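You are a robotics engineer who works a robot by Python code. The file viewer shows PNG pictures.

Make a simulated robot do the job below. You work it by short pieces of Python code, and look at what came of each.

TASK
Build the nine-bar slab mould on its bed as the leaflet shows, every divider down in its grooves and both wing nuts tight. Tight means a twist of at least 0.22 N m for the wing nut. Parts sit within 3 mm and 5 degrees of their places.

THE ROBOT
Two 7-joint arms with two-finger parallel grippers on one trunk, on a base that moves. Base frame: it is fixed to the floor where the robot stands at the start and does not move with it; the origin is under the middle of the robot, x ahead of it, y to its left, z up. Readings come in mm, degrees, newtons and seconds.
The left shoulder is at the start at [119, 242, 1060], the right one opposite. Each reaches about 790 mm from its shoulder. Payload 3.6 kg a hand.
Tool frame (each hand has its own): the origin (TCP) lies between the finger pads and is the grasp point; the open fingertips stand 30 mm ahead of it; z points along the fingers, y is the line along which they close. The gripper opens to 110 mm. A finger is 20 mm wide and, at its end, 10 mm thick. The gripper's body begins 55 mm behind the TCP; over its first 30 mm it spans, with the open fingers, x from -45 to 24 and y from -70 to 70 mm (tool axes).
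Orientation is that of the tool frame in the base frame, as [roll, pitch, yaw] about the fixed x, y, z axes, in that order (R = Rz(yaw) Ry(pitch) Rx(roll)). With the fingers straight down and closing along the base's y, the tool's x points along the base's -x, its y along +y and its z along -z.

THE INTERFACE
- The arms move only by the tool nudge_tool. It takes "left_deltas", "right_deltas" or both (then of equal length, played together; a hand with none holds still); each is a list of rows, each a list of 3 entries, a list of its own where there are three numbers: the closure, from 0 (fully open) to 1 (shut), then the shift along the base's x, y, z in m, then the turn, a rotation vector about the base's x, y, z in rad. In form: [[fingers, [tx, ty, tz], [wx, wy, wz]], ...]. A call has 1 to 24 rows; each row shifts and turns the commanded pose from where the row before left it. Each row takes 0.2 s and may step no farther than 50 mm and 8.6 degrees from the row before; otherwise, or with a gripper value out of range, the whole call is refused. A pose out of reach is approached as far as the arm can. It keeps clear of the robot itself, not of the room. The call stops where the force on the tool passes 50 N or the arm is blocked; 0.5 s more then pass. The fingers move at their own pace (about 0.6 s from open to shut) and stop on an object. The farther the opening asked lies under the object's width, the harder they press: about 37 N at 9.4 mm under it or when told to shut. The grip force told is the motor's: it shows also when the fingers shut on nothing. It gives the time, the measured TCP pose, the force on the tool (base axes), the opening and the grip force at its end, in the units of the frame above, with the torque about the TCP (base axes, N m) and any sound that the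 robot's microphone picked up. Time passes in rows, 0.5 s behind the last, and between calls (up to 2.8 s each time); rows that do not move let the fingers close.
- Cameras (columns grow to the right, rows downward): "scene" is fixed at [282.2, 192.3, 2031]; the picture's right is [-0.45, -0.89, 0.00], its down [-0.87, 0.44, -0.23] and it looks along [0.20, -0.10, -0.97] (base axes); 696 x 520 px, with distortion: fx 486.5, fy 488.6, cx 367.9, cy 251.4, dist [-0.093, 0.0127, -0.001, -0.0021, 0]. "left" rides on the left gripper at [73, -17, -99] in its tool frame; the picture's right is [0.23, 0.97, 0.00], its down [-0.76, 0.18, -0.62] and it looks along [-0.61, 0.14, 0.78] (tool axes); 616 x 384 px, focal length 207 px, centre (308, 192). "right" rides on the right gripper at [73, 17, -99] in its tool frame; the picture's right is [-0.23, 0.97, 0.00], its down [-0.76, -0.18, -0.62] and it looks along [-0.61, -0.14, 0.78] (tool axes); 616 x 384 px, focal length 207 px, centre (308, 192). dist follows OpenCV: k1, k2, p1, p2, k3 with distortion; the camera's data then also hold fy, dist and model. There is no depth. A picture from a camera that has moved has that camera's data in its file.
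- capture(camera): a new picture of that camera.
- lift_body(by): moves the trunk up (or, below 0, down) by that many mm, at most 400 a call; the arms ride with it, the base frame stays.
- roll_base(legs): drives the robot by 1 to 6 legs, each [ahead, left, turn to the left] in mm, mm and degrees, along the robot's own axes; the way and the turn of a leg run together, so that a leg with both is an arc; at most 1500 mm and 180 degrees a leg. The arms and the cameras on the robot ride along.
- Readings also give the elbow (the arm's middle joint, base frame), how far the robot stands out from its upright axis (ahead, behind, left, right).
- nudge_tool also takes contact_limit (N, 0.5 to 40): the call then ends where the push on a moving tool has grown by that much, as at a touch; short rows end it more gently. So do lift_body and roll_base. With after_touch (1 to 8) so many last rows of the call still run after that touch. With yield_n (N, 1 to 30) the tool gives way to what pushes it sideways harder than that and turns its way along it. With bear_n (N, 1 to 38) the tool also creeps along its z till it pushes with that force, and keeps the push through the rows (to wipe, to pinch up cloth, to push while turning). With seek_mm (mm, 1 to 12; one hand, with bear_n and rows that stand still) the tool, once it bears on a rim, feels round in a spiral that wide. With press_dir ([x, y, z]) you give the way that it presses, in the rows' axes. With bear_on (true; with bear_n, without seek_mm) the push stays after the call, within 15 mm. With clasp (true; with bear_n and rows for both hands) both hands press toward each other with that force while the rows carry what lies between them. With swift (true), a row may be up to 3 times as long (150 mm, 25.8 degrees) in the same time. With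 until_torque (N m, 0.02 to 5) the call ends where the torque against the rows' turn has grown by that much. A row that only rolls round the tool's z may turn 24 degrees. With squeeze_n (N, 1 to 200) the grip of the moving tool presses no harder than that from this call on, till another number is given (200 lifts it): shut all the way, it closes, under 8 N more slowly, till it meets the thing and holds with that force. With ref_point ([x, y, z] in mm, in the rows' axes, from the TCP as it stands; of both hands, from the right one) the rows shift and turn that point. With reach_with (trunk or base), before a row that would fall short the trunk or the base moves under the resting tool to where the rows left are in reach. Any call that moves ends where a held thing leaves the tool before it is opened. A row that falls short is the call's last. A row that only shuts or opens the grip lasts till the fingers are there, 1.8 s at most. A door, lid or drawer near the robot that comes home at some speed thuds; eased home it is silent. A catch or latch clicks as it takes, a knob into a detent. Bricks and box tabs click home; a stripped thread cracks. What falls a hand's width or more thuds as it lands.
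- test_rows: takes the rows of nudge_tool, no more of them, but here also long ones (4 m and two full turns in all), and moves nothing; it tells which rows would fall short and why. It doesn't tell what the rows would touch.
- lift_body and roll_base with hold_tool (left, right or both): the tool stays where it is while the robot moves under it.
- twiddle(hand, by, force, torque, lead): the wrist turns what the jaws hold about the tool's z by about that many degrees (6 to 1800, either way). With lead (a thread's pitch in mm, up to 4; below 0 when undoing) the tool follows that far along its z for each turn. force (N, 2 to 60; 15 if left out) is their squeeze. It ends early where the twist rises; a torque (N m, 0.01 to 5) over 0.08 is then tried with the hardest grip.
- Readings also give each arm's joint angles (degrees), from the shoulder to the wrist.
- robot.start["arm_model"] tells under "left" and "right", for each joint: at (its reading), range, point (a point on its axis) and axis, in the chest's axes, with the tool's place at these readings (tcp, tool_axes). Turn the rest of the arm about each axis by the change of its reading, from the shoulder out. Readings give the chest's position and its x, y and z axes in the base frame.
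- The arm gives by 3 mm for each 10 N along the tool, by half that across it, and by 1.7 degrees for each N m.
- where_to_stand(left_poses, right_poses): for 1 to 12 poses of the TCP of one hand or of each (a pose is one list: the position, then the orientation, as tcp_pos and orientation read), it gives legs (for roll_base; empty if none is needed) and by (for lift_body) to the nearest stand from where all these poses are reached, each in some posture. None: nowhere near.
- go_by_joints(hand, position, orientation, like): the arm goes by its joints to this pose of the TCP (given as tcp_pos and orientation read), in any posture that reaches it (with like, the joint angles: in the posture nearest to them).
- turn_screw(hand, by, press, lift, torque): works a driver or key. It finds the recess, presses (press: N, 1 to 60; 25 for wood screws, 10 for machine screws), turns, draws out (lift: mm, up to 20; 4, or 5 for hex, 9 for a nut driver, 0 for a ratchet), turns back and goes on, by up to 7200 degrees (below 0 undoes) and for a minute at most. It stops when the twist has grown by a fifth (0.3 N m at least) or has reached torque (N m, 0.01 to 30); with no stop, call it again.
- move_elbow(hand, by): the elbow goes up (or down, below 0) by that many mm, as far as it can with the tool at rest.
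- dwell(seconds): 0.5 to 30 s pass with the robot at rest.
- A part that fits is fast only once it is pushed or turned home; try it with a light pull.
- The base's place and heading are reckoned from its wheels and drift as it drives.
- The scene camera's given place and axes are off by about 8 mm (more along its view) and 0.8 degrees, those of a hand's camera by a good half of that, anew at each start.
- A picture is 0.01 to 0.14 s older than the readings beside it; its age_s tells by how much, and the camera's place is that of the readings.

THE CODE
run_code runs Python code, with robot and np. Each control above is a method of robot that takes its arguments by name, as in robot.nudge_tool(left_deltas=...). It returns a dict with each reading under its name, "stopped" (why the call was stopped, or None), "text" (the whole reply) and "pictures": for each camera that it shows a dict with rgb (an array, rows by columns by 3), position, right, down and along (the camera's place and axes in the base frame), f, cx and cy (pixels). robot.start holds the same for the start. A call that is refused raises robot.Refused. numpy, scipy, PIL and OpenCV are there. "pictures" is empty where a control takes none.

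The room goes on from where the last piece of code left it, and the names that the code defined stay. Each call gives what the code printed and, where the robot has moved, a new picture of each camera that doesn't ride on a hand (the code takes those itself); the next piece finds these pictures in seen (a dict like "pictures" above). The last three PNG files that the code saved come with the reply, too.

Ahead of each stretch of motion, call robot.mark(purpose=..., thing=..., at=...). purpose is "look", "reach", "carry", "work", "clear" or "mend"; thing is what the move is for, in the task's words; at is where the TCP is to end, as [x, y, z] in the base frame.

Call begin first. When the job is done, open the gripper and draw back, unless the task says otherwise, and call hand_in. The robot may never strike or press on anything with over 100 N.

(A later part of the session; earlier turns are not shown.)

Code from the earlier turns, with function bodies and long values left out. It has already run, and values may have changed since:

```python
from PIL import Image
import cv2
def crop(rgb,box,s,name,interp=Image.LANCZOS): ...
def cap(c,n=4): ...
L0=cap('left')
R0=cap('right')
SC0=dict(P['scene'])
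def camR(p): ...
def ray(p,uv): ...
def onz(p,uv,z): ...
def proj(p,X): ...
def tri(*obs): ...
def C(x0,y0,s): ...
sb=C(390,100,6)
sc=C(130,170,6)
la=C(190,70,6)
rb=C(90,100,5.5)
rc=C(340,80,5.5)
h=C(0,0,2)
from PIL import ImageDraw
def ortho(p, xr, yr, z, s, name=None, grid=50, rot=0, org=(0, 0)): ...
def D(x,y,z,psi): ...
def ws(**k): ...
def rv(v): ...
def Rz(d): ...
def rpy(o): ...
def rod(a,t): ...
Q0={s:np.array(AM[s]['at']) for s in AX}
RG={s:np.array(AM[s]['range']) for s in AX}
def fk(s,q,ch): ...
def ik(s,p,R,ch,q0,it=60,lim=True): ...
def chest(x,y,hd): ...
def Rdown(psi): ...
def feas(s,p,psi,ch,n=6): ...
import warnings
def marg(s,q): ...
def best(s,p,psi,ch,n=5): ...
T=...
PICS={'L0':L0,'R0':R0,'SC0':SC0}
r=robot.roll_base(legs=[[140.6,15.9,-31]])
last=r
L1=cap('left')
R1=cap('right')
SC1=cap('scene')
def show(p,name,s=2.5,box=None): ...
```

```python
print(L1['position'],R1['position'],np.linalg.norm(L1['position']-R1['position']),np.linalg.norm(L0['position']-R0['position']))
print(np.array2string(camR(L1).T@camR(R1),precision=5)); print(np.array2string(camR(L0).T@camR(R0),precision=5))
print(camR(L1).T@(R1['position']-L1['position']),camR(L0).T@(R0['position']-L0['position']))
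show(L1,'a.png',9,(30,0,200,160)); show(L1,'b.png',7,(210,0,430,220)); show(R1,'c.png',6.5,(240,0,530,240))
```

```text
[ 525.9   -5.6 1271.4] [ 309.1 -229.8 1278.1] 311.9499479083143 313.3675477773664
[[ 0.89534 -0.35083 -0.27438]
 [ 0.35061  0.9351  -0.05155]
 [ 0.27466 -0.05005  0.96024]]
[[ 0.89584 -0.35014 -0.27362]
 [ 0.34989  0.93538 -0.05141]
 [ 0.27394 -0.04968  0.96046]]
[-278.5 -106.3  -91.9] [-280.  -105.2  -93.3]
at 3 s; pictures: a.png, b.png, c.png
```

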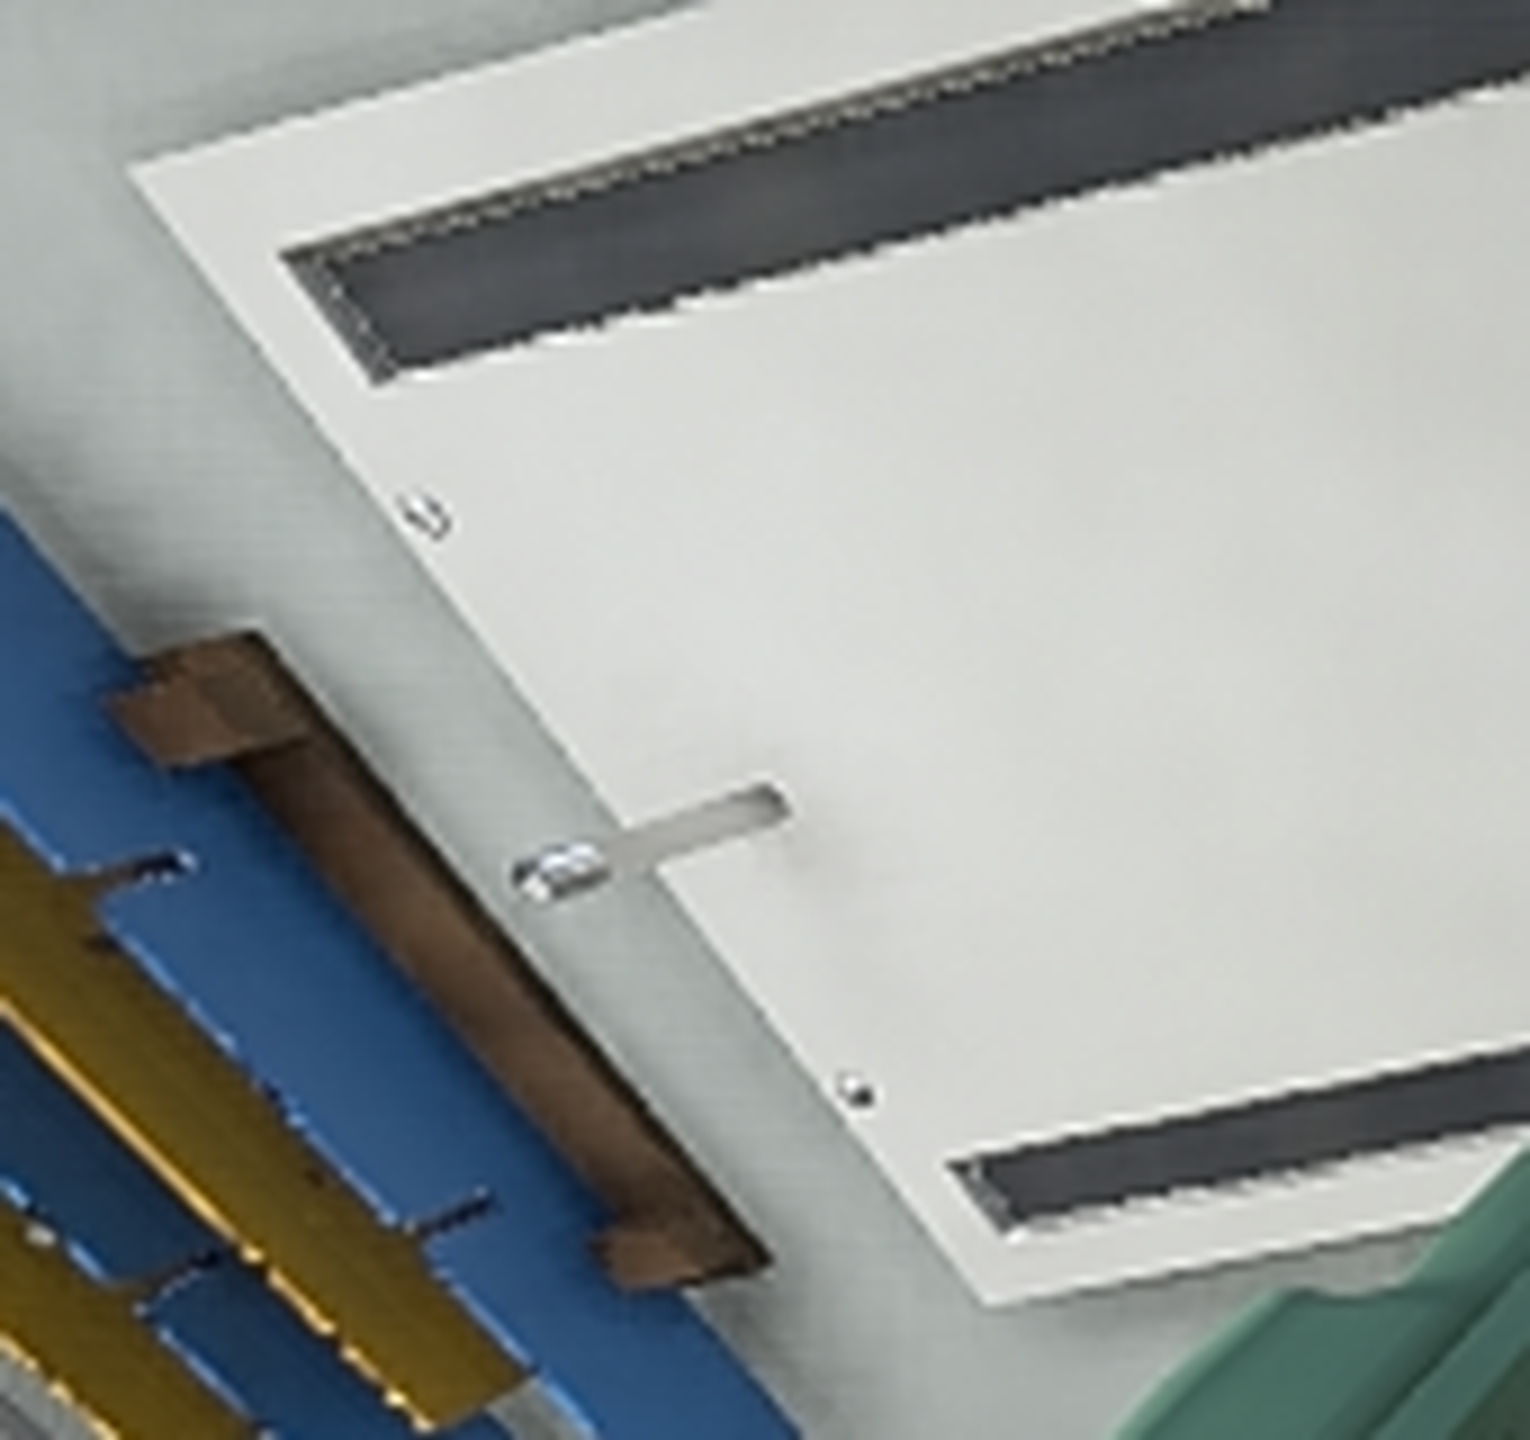

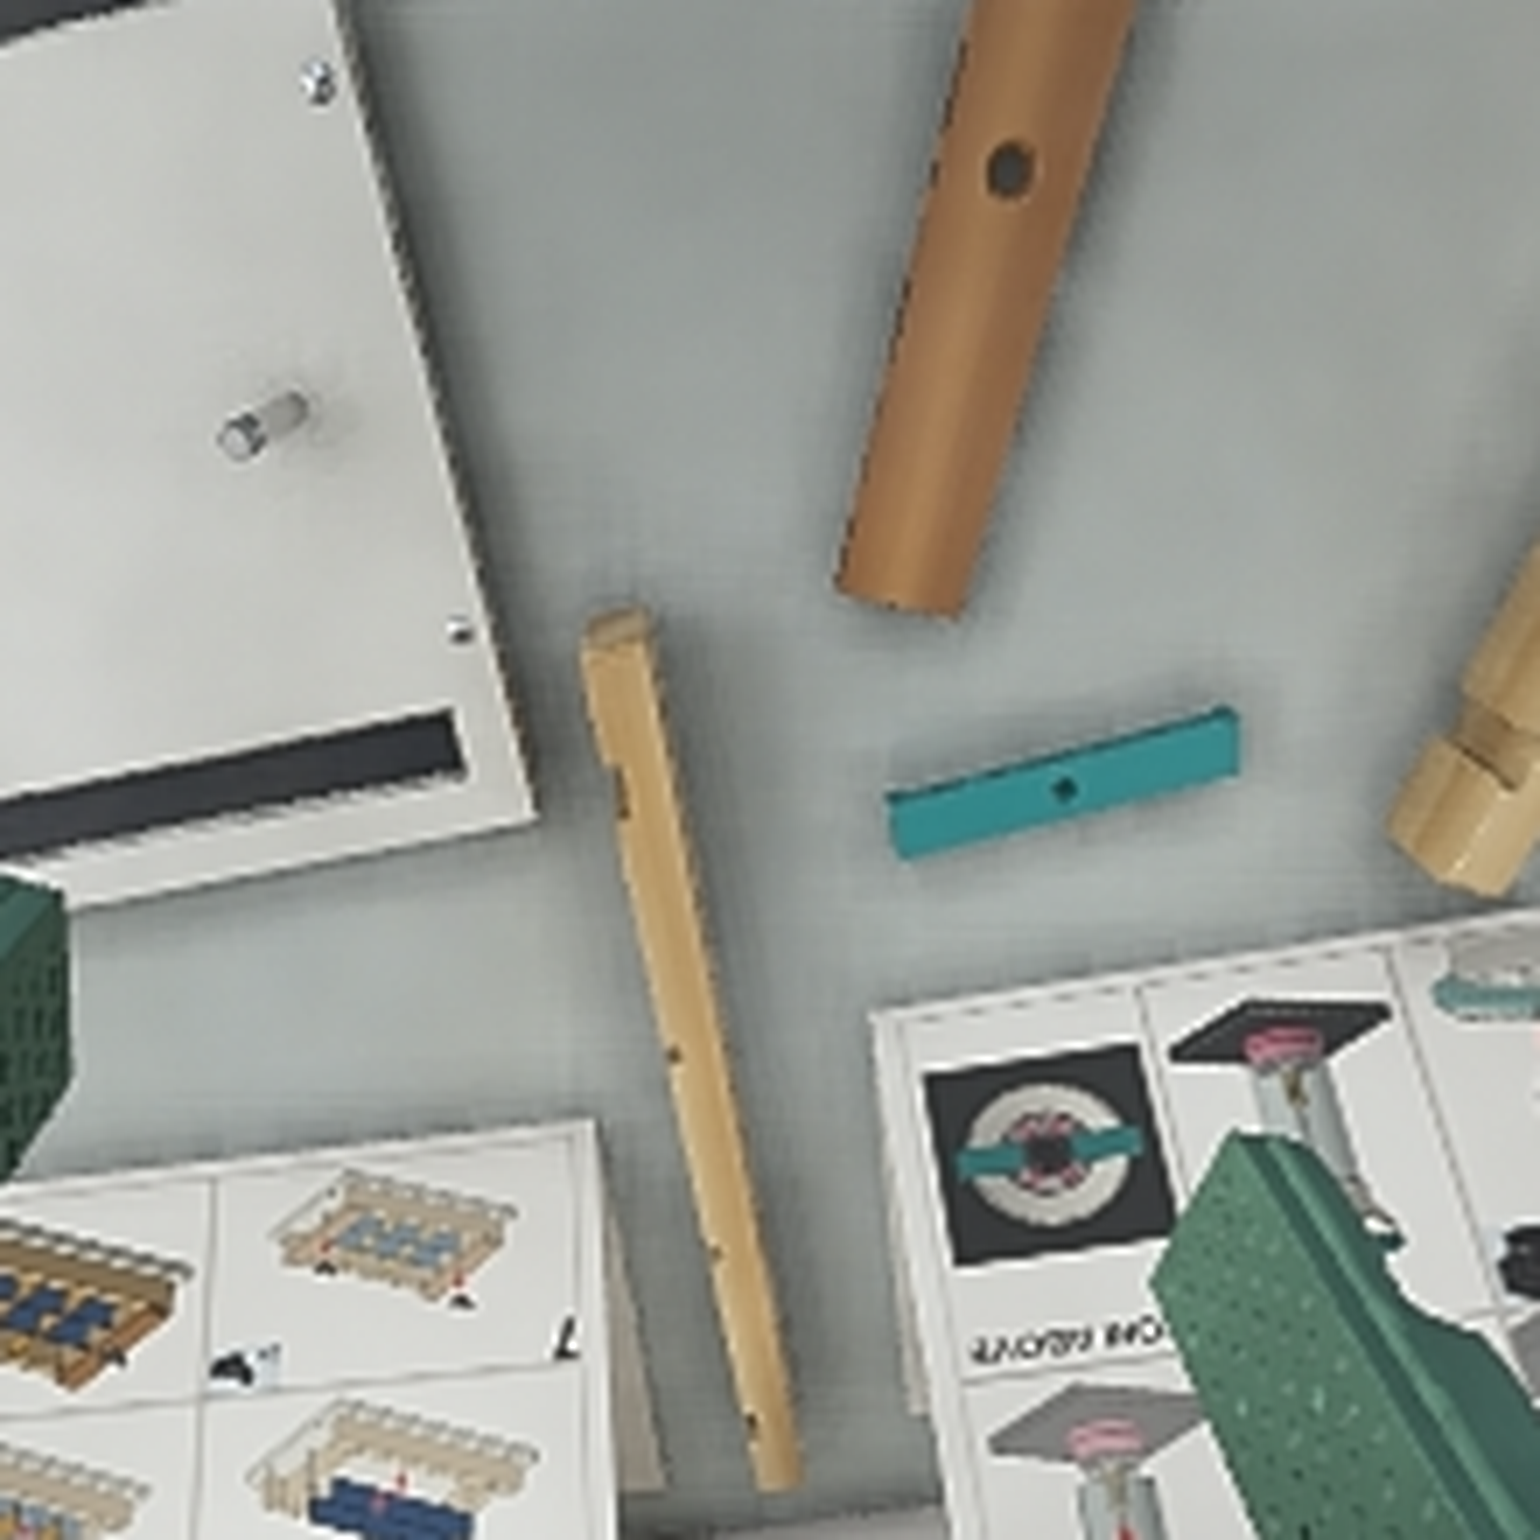

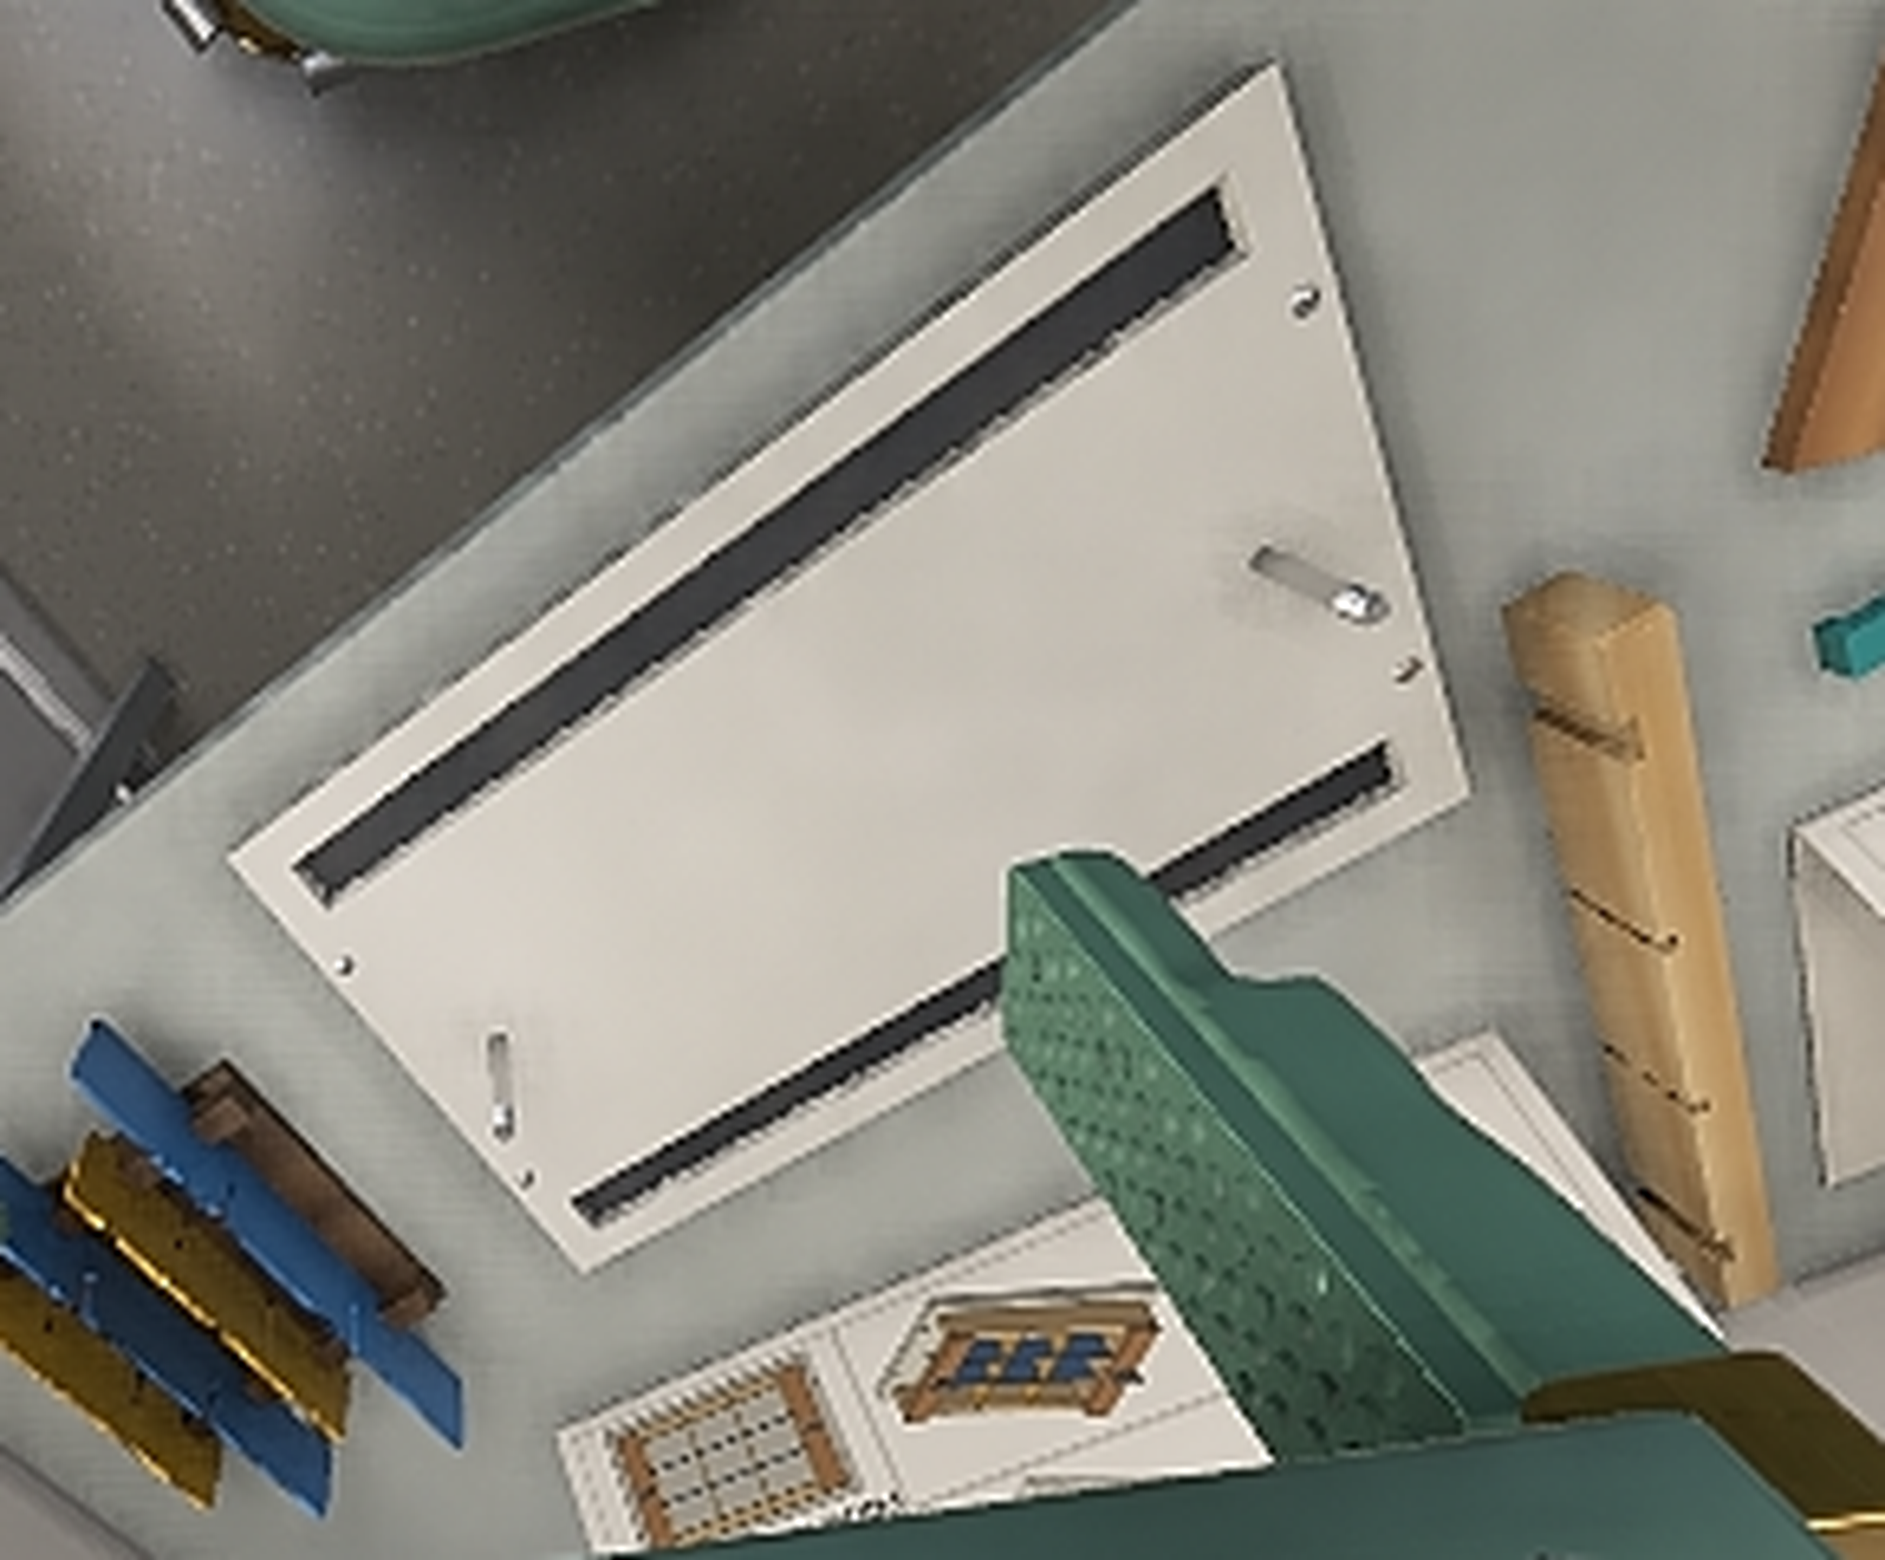

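```python
def orth(M):
    U,_,Vt=np.linalg.svd(M); return U@Vt
Ml=orth(np.array([[0.2269,0.9739,0.0],[-0.7613,0.1774,-0.6236],[-0.6074,0.1415,0.7817]]).T)
Mr=orth(np.array([[-0.2269,0.9739,0.0],[-0.7613,-0.1774,-0.6236],[-0.6074,-0.1415,0.7817]]).T)
MN={'left':(np.array([73.1,-17.0,-99.4]),Ml),'right':(np.array([73.1,17.0,-99.4]),Mr)}
def toolcam(s,p,M=None):
    t,R=(M or MN)[s]; return dict(rgb=p['rgb'],position=t,right=R[:,0],down=R[:,1],along=R[:,2],f=p['f'],cx=308.,cy=192.)
def overlay(p,box,s,segs=(),pts=(),name=None,col=(255,0,0,200)):
    im=Image.fromarray(p['rgb']).crop(box); im=im.resize((int(im.width*s),int(im.height*s)),Image.BICUBIC); d=ImageDraw.Draw(im,'RGBA')
    f=lambda uv:(np.array(uv)-box[:2])*s
    for sg in segs:
        X=np.linspace(sg[0],sg[1],24); ok=((X-p['position'])@camR(p))[:,2]>10
        if ok.sum()>1: d.line([tuple(q) for q in f(proj(p,X[ok]))],fill=col,width=1)
    for X in pts:
        u,v=f(proj(p,X))[0]; d.line([(u-6,v),(u+6,v)],fill=col); d.line([(u,v-6),(u,v+6)],fill=col)
    if name: im.save(name)
    return im
def fingersegs(g):
    o=[]
    for sy in (-1,1):
        y=sy*g/2
        o+=[((10,y,30),(-10,y,30)),((10,y,30),(10,y,-50)),((-10,y,30),(-10,y,-50)),((10,y,30),(10,y+sy*10,30))]
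    return o
overlay(toolcam('left',L1),(100,100,480,280),4.2,fingersegs(109.8),name='a.png')
overlay(toolcam('right',R1),(136,100,516,280),4.2,fingersegs(109.8),name='b.png')
```

```text
at 3 s; pictures: a.png, b.png
```

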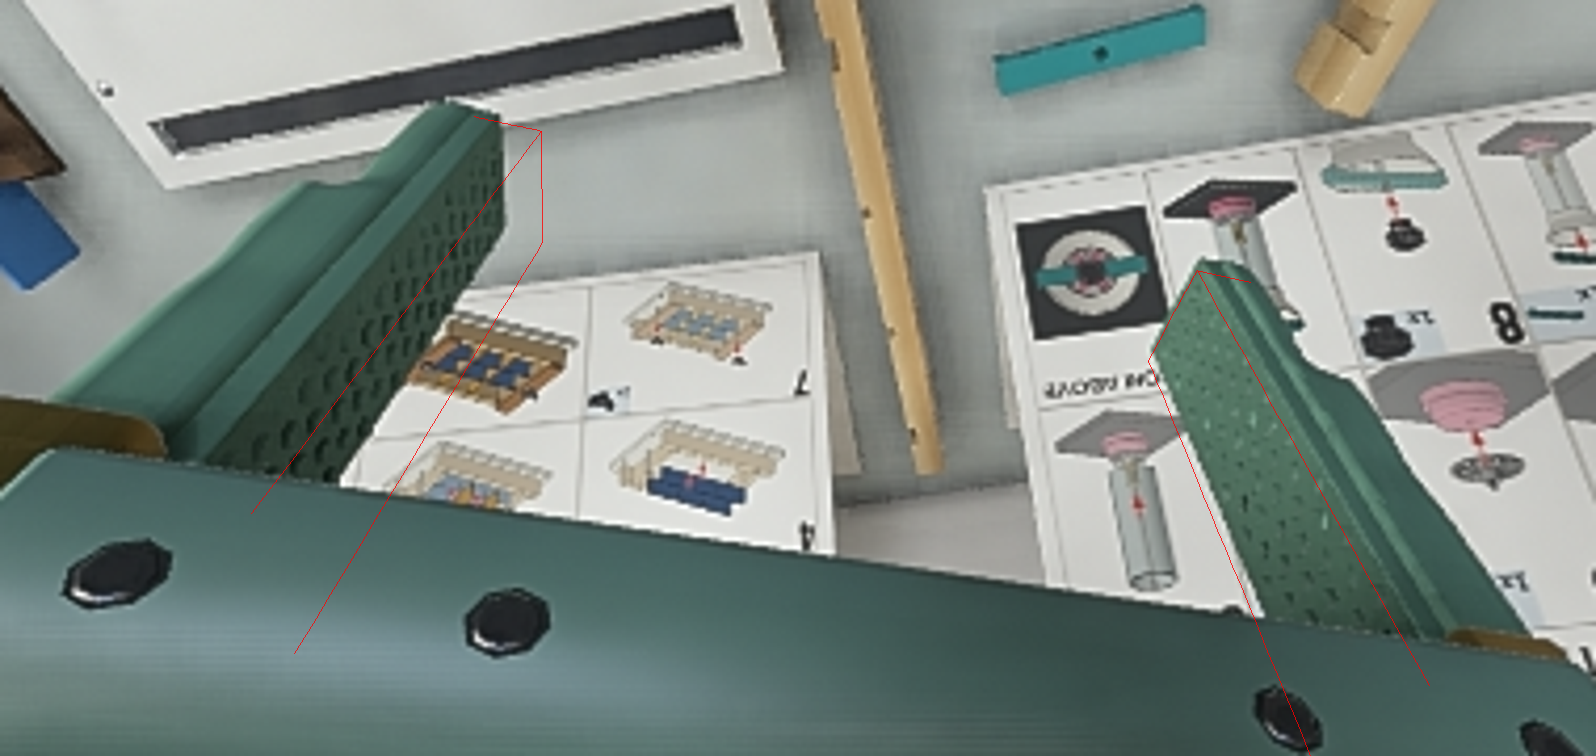

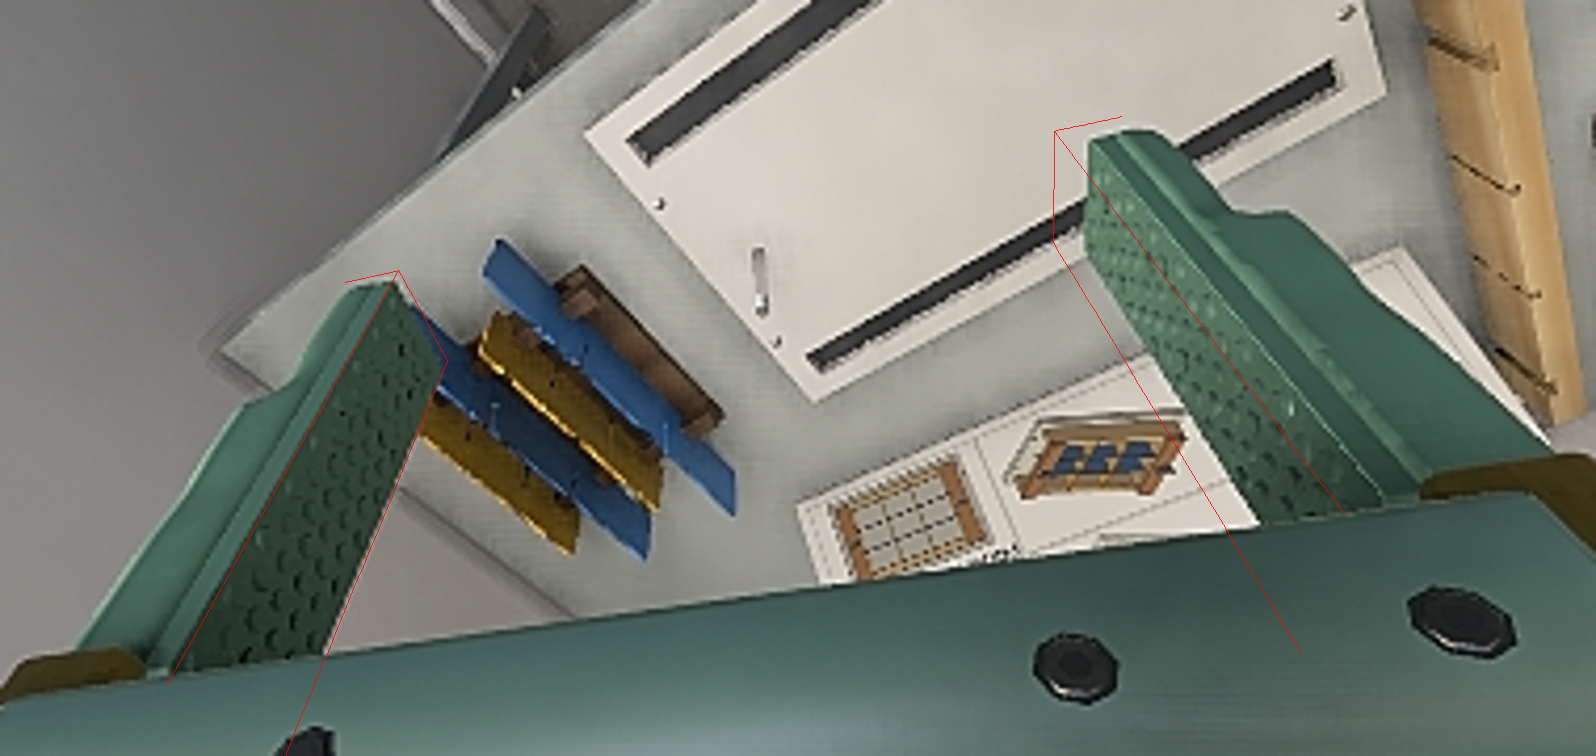

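```python
cl=C(100,100,4.2); cr=C(136,100,4.2)
for s,p,c,pts in (('left',L1,cl,[(500,117),(505,226),(1203,268),(1150,352)]),('right',R1,cr,[(1090,140),(1085,250),(393,281),(441,368)])):
    tc=toolcam(s,p)
    print(s,[onz(tc,c(*q),30) for q in pts])
h25=C(0,0,2.5)
for s,p,pts in (('left',L1,[(320,592),(552,621),(1017,678),(1176,697)]),('right',R1,[(361,722),(518,702),(980,647),(1210,621)])):
    tc=toolcam(s,p)
    for q in pts:
        o,d=ray(tc,h25(*q)); print(s,o+d*(24-o[0])/d[0])
show(L1,'a.png',9,(100,115,240,225)); show(L1,'b.png',9,(360,150,500,270))
```

```text
left [array([ 10.9, -61.1,  30. ]), array([ -8.1, -60.9,  30. ]), array([10.7, 55.6, 30. ]), array([-7.9, 54.3, 30. ])]
right [array([ 7.3, 60.3, 30. ]), array([-12.6,  60.1,  30. ]), array([  8.3, -56.8,  30. ]), array([-11.2, -56.8,  30. ])]
left [ 24.  -50.8 -66.7]
left [ 24.  -28.9 -66.4]
left [ 24.   24.9 -65.7]
left [ 24.   47.3 -65.3]
right [ 24.  -45.3 -68.7]
right [ 24.  -24.3 -68.8]
right [ 24.   27.2 -69.3]
right [ 24.   48.1 -69.6]
at 3 s; pictures: a.png, b.png
```

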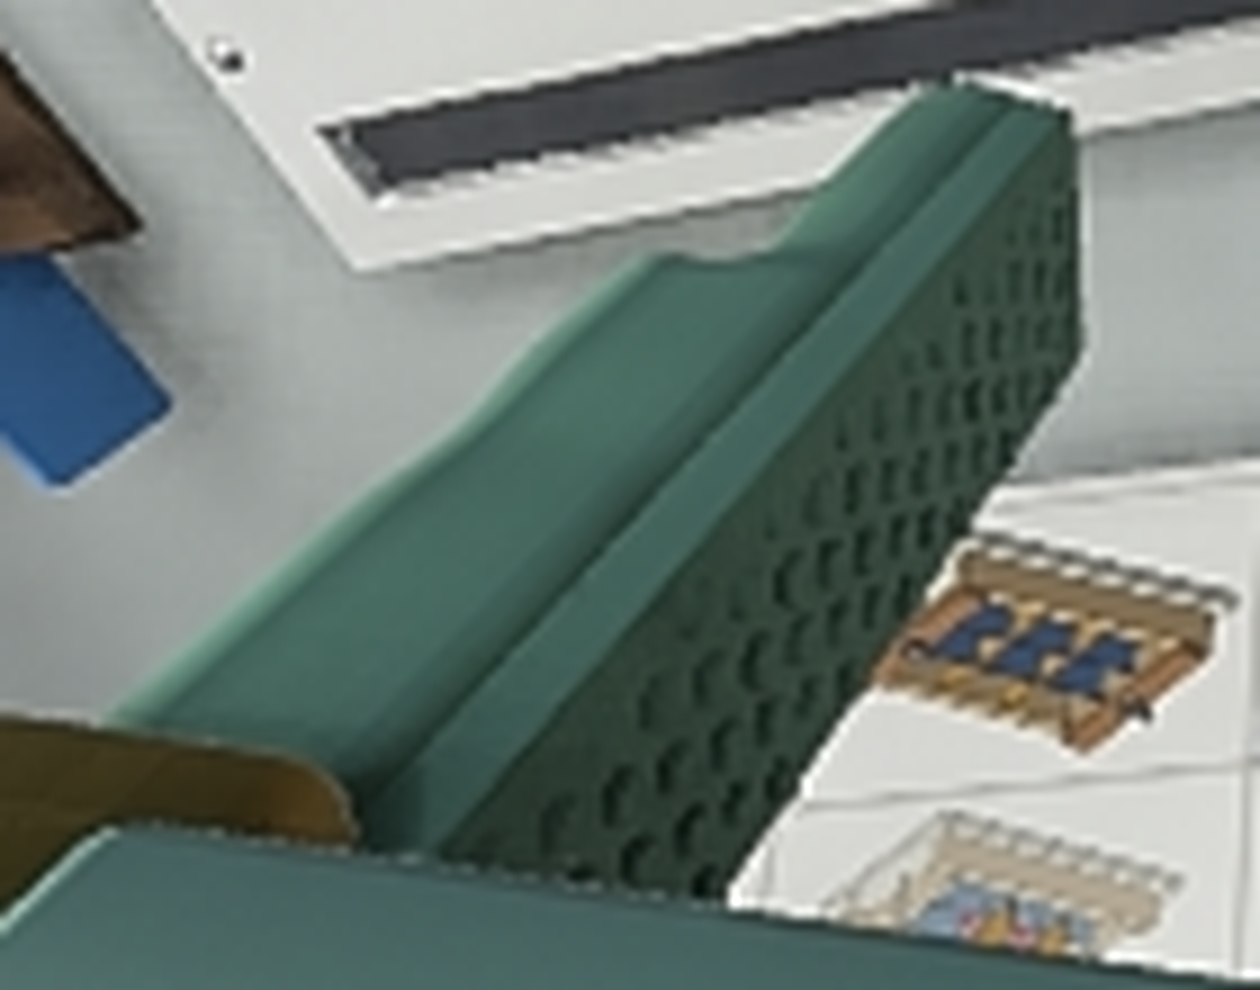

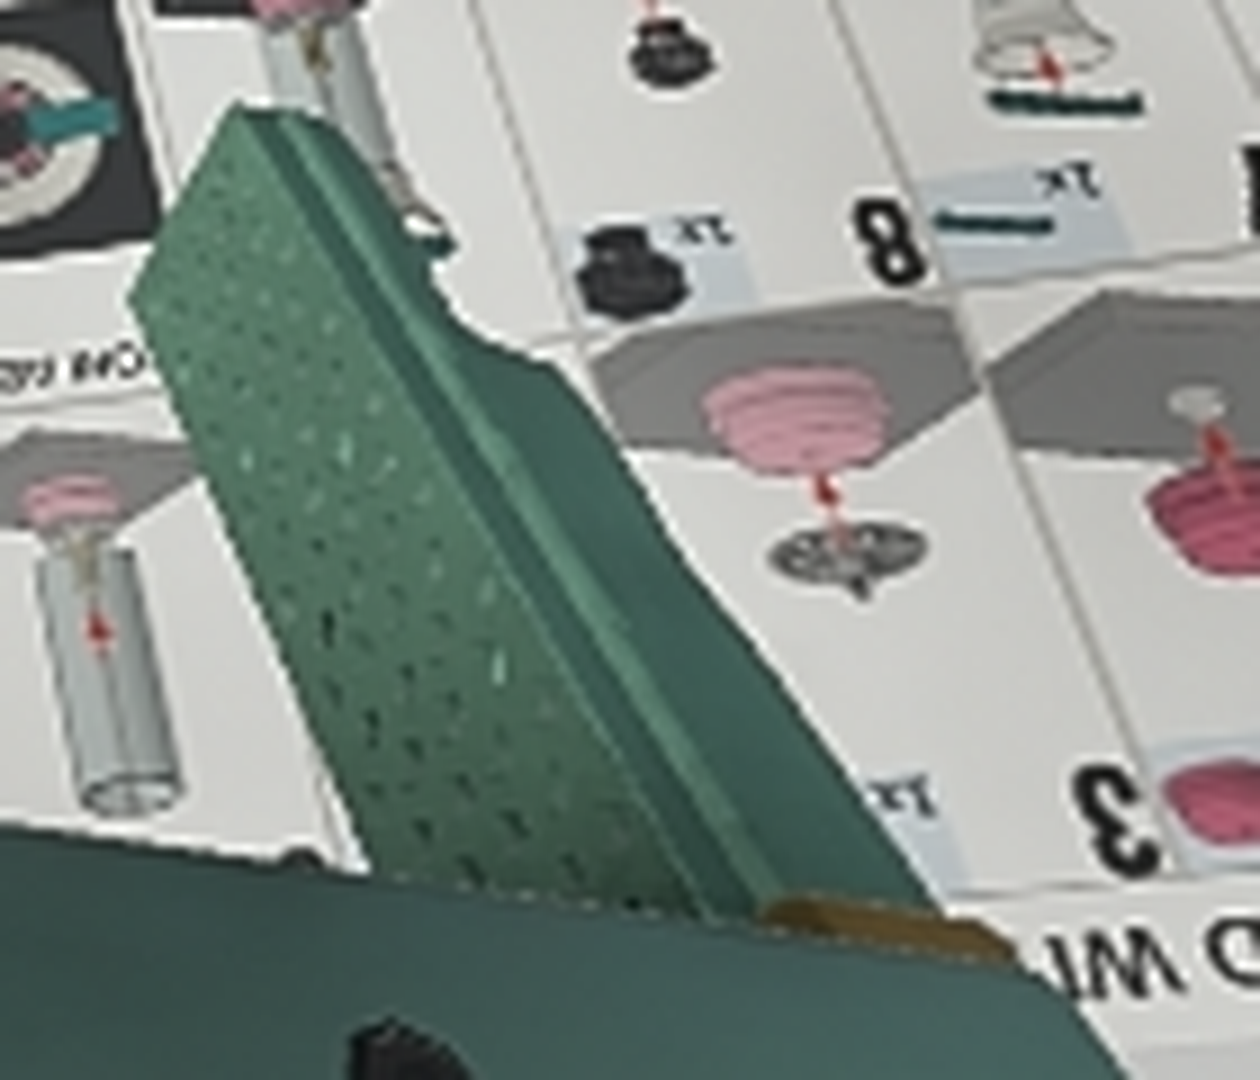

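```python
from scipy.ndimage import map_coordinates, gaussian_filter
PAR={}; PRI={}   # values, priors (mean, sigma)
def par(n,v,sig=None,mean=None):
    PAR[n]=np.atleast_1d(np.array(v,float))
    if sig is not None: PRI[n]=(np.atleast_1d(np.array(v if mean is None else mean,float)).copy(),np.broadcast_to(np.array(sig,float),PAR[n].shape).copy())
def rvd(w):
    w=np.radians(w); t=np.linalg.norm(w)
    return np.eye(3) if t<1e-12 else rod(w/t,t)
VW={}
def addview(n,p,hand,rd=None,epoch=None):
    v=dict(rgb=p['rgb'],hand=hand,epoch=epoch,f=p['f'],cx=p['cx'],cy=p['cy'],raw=p)
    if hand=='scene': v.update(fy=p['fy'],dist=p['dist'],t=np.array(p['position']),R=camR(p))
    else:
        mt,mR=MN[hand]; R=camR(p)@mR.T; t=p['position']-R@mt; sg=0.6
        if rd is not None:
            R=orth(R+rpy(rd[hand+'_orientation'])); t=(p['position']-R@mt+np.array(rd[hand+'_tcp_pos']))/2; sg=0.4
            v['gap']=rd[hand+'_finger_gap']
        v.update(t=t,R=R); par('v_'+n,np.zeros(6),[sg]*3+[0.05]*3)
    VW[n]=v; return v
def toolpose(n,Q=PAR):
    v=VW[n]; d=Q['v_'+n]; t=v['t']+d[:3]; R=rvd(d[3:])@v['R']
    if v['epoch']:
        e=Q[v['epoch']]; Re=rvd([0,0,e[2]]); c=np.array([500,-200,0.]); t=Re@(t-c)+c+[e[0],e[1],0]; R=Re@R
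    return t,R
def mount(h,Q=PAR):
    mt,mR=MN[h]; d=Q['m_'+h]; return mt+d[:3],rvd(d[3:])@mR
def campose(n,Q=PAR):
    v=VW[n]
    if v['hand']=='scene':
        d=Q['m_scene']; return v['t']+d[:3],rvd(d[3:])@v['R']
    t,R=toolpose(n,Q); mt,mR=mount(v['hand'],Q); return t+R@mt,R@mR
def cam(n,Q=PAR,tool=False):
    v=VW[n]; t,R=mount(v['hand'],Q) if tool else campose(n,Q)
    p=dict(rgb=v['rgb'],position=t,right=R[:,0],down=R[:,1],along=R[:,2],f=v['f'],cx=v['cx'],cy=v['cy'])
    if v['hand']=='scene': p.update(fy=v['fy'],dist=v['dist'])
    return p
def normuv(n,uv):
    v=VW[n]; uv=np.atleast_2d(np.array(uv,float))
    if v['hand']=='scene':
        K=np.array([[v['f'],0,v['cx']],[0,v['fy'],v['cy']],[0,0,1.]])
        return cv2.undistortPointsIter(uv[:,None,:],K,np.array(v['dist']),None,None,(3,50,1e-9))[:,0]
    return (uv-[v['cx'],v['cy']])/v['f']
OBS={}  # key -> (kind, view, fun(Q,view), normalised uv, sigma px)
def pobs(n,key,fun,uv,sig=0.5): OBS[(n,key)]=('p',n,fun,normuv(n,uv),sig)
def lobs(n,key,fun,uv,sig=0.3): OBS[(n,key)]=('l',n,fun,normuv(n,uv),sig)
def resid1(o,Q,cp):
    kind,n,fun,m,sig=o; t,R=cp; c=(np.atleast_2d(fun(Q,n))-t)@R
    if kind=='p': return ((c[0,:2]/c[0,2]-m[0])*VW[n]['f'])
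    l=np.cross(c[0],c[1]); return (m@l[:2]+l[2])/np.hypot(l[0],l[1])*VW[n]['f']
class Track(dict):
    def __init__(s,d): super().__init__(d); s.used=set()
    def __getitem__(s,k): s.used.add(k); return dict.__getitem__(s,k)
COV={}
def solve(free=None,it=6,verbose=True,worst=8):
    keys=list(OBS); dep={}
    vdep={}
    for n in {OBS[k][1] for k in keys}:
        T=Track(PAR); campose(n,T); vdep[n]=T.used
    for k in keys:
        T=Track(PAR); OBS[k][2](T,OBS[k][1]); dep[k]=T.used|vdep[OBS[k][1]]
    names=sorted(set().union(*dep.values()))
    if free is not None: names=[n for n in names if n in free]
    keys=[k for k in keys if dep[k]&set(names)]
    off={};N=0
    for n in names: off[n]=N; N+=len(PAR[n])
    for itn in range(it):
        cps={n:campose(n) for n in vdep}
        r0={k:resid1(OBS[k],PAR,cps[OBS[k][1]]) for k in keys}
        ro={};M=0
        for k in keys: ro[k]=M; M+=len(r0[k])
        J=np.zeros((M,N)); r=np.concatenate([r0[k] for k in keys]); sg=np.concatenate([np.full(len(r0[k]),OBS[k][4]) for k in keys])
        for n in names:
            ks=[k for k in keys if n in dep[k]]
            for j in range(len(PAR[n])):
                if n in PRI and PRI[n][1][j]<1e-3: continue
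                Q=dict(PAR); Q[n]=PAR[n].copy(); Q[n][j]+=1e-3
                c2={v:(campose(v,Q) if n in vdep[v] else cps[v]) for v in {OBS[k][1] for k in ks}}
                for k in ks: J[ro[k]:ro[k]+len(r0[k]),off[n]+j]=(resid1(OBS[k],Q,c2[OBS[k][1]])-r0[k])/1e-3
        z=r/sg; w=1/sg/np.sqrt(1+(z/2.5)**2) if itn>0 else 1/sg/np.sqrt(np.maximum(1,np.abs(z)/3))
        H=(J*w[:,None]).T@(J*w[:,None]); g=(J*w[:,None]).T@(r*w)
        for n in names:
            s=slice(off[n],off[n]+len(PAR[n]))
            if n in PRI: m,sg_=PRI[n]; H[s,s]+=np.diag(1/sg_**2); g[s]+=(PAR[n]-m)/sg_**2
            else: H[s,s]+=np.eye(len(PAR[n]))*1e-5
        dx=-np.linalg.solve(H,g)
        for n in names: PAR[n]=PAR[n]+dx[off[n]:off[n]+len(PAR[n])]
        if np.abs(dx).max()<0.01: break
    Cv=np.linalg.inv(H)
    for n in names: COV[n]=np.sqrt(np.diag(Cv))[off[n]:off[n]+len(PAR[n])]
    cps={n:campose(n) for n in vdep}; rs={k:resid1(OBS[k],PAR,cps[OBS[k][1]]) for k in keys}
    if verbose:
        z=np.concatenate([rs[k]/OBS[k][4] for k in keys]); print('n',len(z),'rms z %.2f'%np.sqrt(np.mean(z**2)))
        for k in sorted(keys,key=lambda k:-np.abs(rs[k]).max()/OBS[k][4])[:worst]: print('  ',k,rs[k].round(2).tolist())
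    return rs
def pp(*ns):
    for n in ns: print(n,PAR[n].round(2).tolist(),'+-',COV.get(n,np.zeros(1)).round(2).tolist())
par('m_left',np.zeros(6),[3,3,3,.4,.4,.4]); par('m_right',np.zeros(6),[3,3,3,.4,.4,.4]); par('m_scene',np.zeros(6),[10,10,10,1,1,1]); par('e0',np.zeros(3),[8,8,1])
addview('L0',L0,'left',robot.start,'e0'); addview('R0',R0,'right',robot.start,'e0'); addview('L1',L1,'left',last); addview('R1',R1,'right',last); addview('S0',SC0,'scene'); addview('S1',SC1,'scene')
par('bed',[519,-250,836,-6.7]); par('bedD',[112,172]); par('screw',[60,165,1.0],[20,20,0.5]); par('stud',[138,58])
def bedX(Q,a,b,z=0):
    x,y,zz,t=Q['bed']; t=np.radians(t); return np.array([x+np.cos(t)*a-np.sin(t)*b,y+np.sin(t)*a+np.cos(t)*b,zz+z])
SG={'NL':(-1,1),'FL':(1,1),'NR':(-1,-1),'FR':(1,-1)}
def f_corner(k): return lambda Q,n:bedX(Q,SG[k][0]*Q['bedD'][0],SG[k][1]*Q['bedD'][1])
def f_screw(k): return lambda Q,n:bedX(Q,SG[k][0]*Q['screw'][0],SG[k][1]*Q['screw'][1],Q['screw'][2])
def f_stud(s,top): return lambda Q,n:bedX(Q,0,s*Q['stud'][0],Q['stud'][1]*top)
l1a=C(30,0,9); l1b=C(210,0,7); r1c=C(240,0,6.5)
data={'L1':dict(cNR=l1a(126,170),cFR=l1a(985,1306),cFL=l1b(534,819),sNL=l1b(318,82),sFL=l1b(460,629),sNR=l1a(425,518),sFR=l1a(855,1088),tL=l1b(240,438),bL=l1b(293,407),tR=l1a(533,880),bR=l1a(772,800)),
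'R1':dict(cNL=r1c(1277,63),cFL=r1c(1471,796),cFR=r1c(587,1273),cNR=r1c(227,858),sNL=r1c(1305,301),sFL=r1c(1408,668),sNR=r1c(343,966),sFR=r1c(526,1179),tL=r1c(1372,607),bL=r1c(1262,558),tR=r1c(503,1130),bR=r1c(497,1040)),
'R0':dict(cNR=rb(528,204),cNL=rb(1372,125),cFL=rb(1372,560),sNR=rb(600,321),sNL=rb(1355,257),sFL=rb(1357,479),bL=rb(1296,380),tL=rb(1302,455)),
'L0':dict(sNL=h(281,162),sFL=h(295,273),bL=h(258,215),tL=h(215,233)),
'S0':dict(cFL=sb(65,522),cFR=sb(785,273),cNL=sb(260,1005),sFL=sb(125,628),sNL=sb(226,877),sFR=sb(821,385),sNR=sb(933,621),bL=sb(233,732),tL=sb(252,685),bR=sb(822,523),tR=sb(862,470))}
for n,dd in data.items():
    for k,uv in dd.items():
        fun={'c':lambda:f_corner(k[1:]),'s':lambda:f_screw(k[1:]),'t':lambda:f_stud(1 if k[1]=='L' else -1,1),'b':lambda:f_stud(1 if k[1]=='L' else -1,0)}[k[0]]()
        pobs(n,k,fun,uv,0.4 if k[0] in 'cs' else 0.6)
def freept(name,obs,sig=0.5):
    X,_=tri(*[(cam(n),uv) for n,uv in obs.items()]); par(name,X)
    for n,uv in obs.items(): pobs(n,name,(lambda Q,n,name=name:Q[name]),uv,sig)
freept('teal',{'S0':sc(1262,178),'R0':rc(298,677),'L0':la(186,671),'L1':l1b(1065,790),'R1':h25(1390,207)})
freept('brass',{'S0':sc(665,597),'R0':rc(1020,502),'L0':la(882,718),'L1':h25(1367,64)},0.7)
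freept('hole1',{'S0':sc(1400,488),'L0':la(204,354),'L1':l1b(1010,170)})
freept('hole2',{'S0':sc(366,367),'R0':rc(1032,701),'L1':h25(1383,257)})
freept('lf1',{'S0':(365+188/8,1208/8),'R0':rb(1358,690),'L1':l1b(595,1120),'R1':r1c(1493,1033)},0.7)
freept('lf2',{'S0':h(710,341),'R0':rc(158,760),'L1':l1b(870,1012),'R1':r1c(1790,826)},0.7)
freept('lf3',{'S0':sc(457,298),'L0':la(838,938),'L1':h25(1310,288)},0.7)
freept('lf4',{'S0':(365+1312/8,905/8),'R1':r1c(556,1432)},0.7)
freept('lf5',{'S0':h(306,248),'L1':h25(1517,638)},0.7)
freept('plate',{'S0':sc(258,548),'L0':la(1092,897),'R0':rc(1226,597)},1.0)
# gripper's own features
par('fing',[58,9.6,30],[3,0.7,1.5]); par('gscr',[24,26,47,-67],[2,5,5,5])
def f_tool(g): 
    def f(Q,n):
        t,R=toolpose(n,Q); return np.atleast_2d(np.array(g(Q),float))@R.T+t
    return f
for n,c,pts,sy in (('L1',cl,[(500,117),(505,226),(1203,268),(1150,352)],(-1,-1,1,1)),('R1',cr,[(1090,140),(1085,250),(393,281),(441,368)],(1,1,-1,-1))):
    for i,q in enumerate(pts): pobs(n,'tip%d'%i,f_tool(lambda Q,sx=(1,-1)[i%2],sy=sy[i]:(sx*Q['fing'][1],sy*Q['fing'][0],Q['fing'][2])),c(*q),0.7)
for n,pts in (('L1',[(320,592),(552,621),(1017,678),(1176,697)]),('R1',[(361,722),(518,702),(980,647),(1210,621)])):
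    for i,q in enumerate(pts): pobs(n,'gs%d'%i,f_tool(lambda Q,i=i:(Q['gscr'][0],(-Q['gscr'][2],-Q['gscr'][1],Q['gscr'][1],Q['gscr'][2])[i],Q['gscr'][3])),h25(*q),0.7)
solve(); pp('m_left','m_right','m_scene','e0','bed','bedD','screw','stud','fing','gscr','teal','hole1','hole2','lf1','lf2','lf3','lf4','lf5')
```

```text
n 190 rms z 0.48
   ('L1', 'tip2') [-0.51, -1.7]
   ('L0', 'bL') [0.51, -1.17]
   ('L1', 'tR') [0.82, -0.08]
   ('L0', 'sNL') [-0.06, 0.52]
   ('L1', 'tip3') [0.86, -0.56]
   ('S0', 'tR') [0.69, -0.1]
   ('R1', 'cFR') [-0.46, -0.2]
   ('L1', 'sFR') [-0.12, 0.43]
m_left [-0.78, 2.43, -0.51, -0.37, -0.2, 0.32] +- [1.09, 0.36, 1.71, 0.08, 0.14, 0.11]
m_right [1.13, -1.27, 0.63, 0.39, 0.31, -0.39] +- [1.12, 0.39, 1.69, 0.09, 0.12, 0.11]
m_scene [-0.82, 1.99, -0.54, -0.02, -0.41, -0.32] +- [6.76, 4.84, 4.37, 0.22, 0.31, 0.14]
e0 [1.81, 1.41, 0.22] +- [0.98, 0.95, 0.12]
bed [523.58, -253.13, 824.91, -7.01] +- [1.42, 1.19, 2.73, 0.12]
bedD [115.06, 176.36] +- [0.47, 0.7]
screw [59.32, 168.91, 0.63] +- [0.3, 0.64, 0.39]
stud [141.37, 61.47] +- [0.6, 0.86]
fing [58.23, 9.74, 29.99] +- [0.87, 0.23, 1.36]
gscr [23.76, 26.41, 48.11, -67.36] +- [0.76, 0.55, 0.98, 1.45]
teal [701.48, 64.36, 820.16] +- [2.17, 1.12, 3.2]
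hole1 [550.11, 73.86, 817.4] +- [1.58, 1.02, 3.57]
hole2 [804.55, 451.21, 817.29] +- [2.96, 3.23, 3.82]
lf1 [769.61, -113.73, 814.05] +- [3.08, 1.38, 4.09]
lf2 [761.76, -8.88, 807.9] +- [2.95, 1.35, 4.0]
lf3 [817.48, 404.63, 811.8] +- [3.26, 3.09, 4.29]
lf4 [693.94, -523.32, 812.77] +- [4.63, 5.04, 7.86]
lf5 [965.67, 383.92, 1069.48] +- [3.43, 2.73, 2.59]
at 3 s; pictures: none, as the robot has not moved
```

```python
for nm,a,b in [('near g',(582,652),(1603,642)),('near o',(650,638),(1673,607)),('far g',(760,1490),(1733,1306)),('far o',(800,1485),(1780,1285)),('g1',(675,1055),(1672,942)),('g2',(716,1252),(1703,1106))]:
    print(nm,tri((cam('L1'),l1b(*a)),(cam('R1'),r1c(*b))))
print(onz(cam('R1'),r1c(1505,605),810))
ortho(cam('L1'),(600,950),(-130,0),858,4,'a.png',grid=10).size
ortho(cam('S1'),(430,930),(100,700),858,2.5,'b.png',grid=50).size
ortho(cam('L1'),(380,680),(-460,-40),PAR['bed'][2],3.5,'c.png',grid=0).size
```

```text
near g (array([612.9, -58.3, 857.3]), array([0.5, 0.5]))
near o (array([615.7, -40.5, 857.3]), array([1.2, 1.2]))
far g (array([923.6, -96.9, 859.3]), array([0.1, 0.1]))
far o (array([925.1, -80.6, 859.2]), array([0.6, 0.6]))
g1 (array([731.9, -70.4, 857.7]), array([0.4, 0.4]))
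g2 (array([808.1, -80.3, 859.4]), array([0.4, 0.4]))
[614.4 -58.5 810. ]
at 3 s; pictures: a.png, b.png, c.png
```

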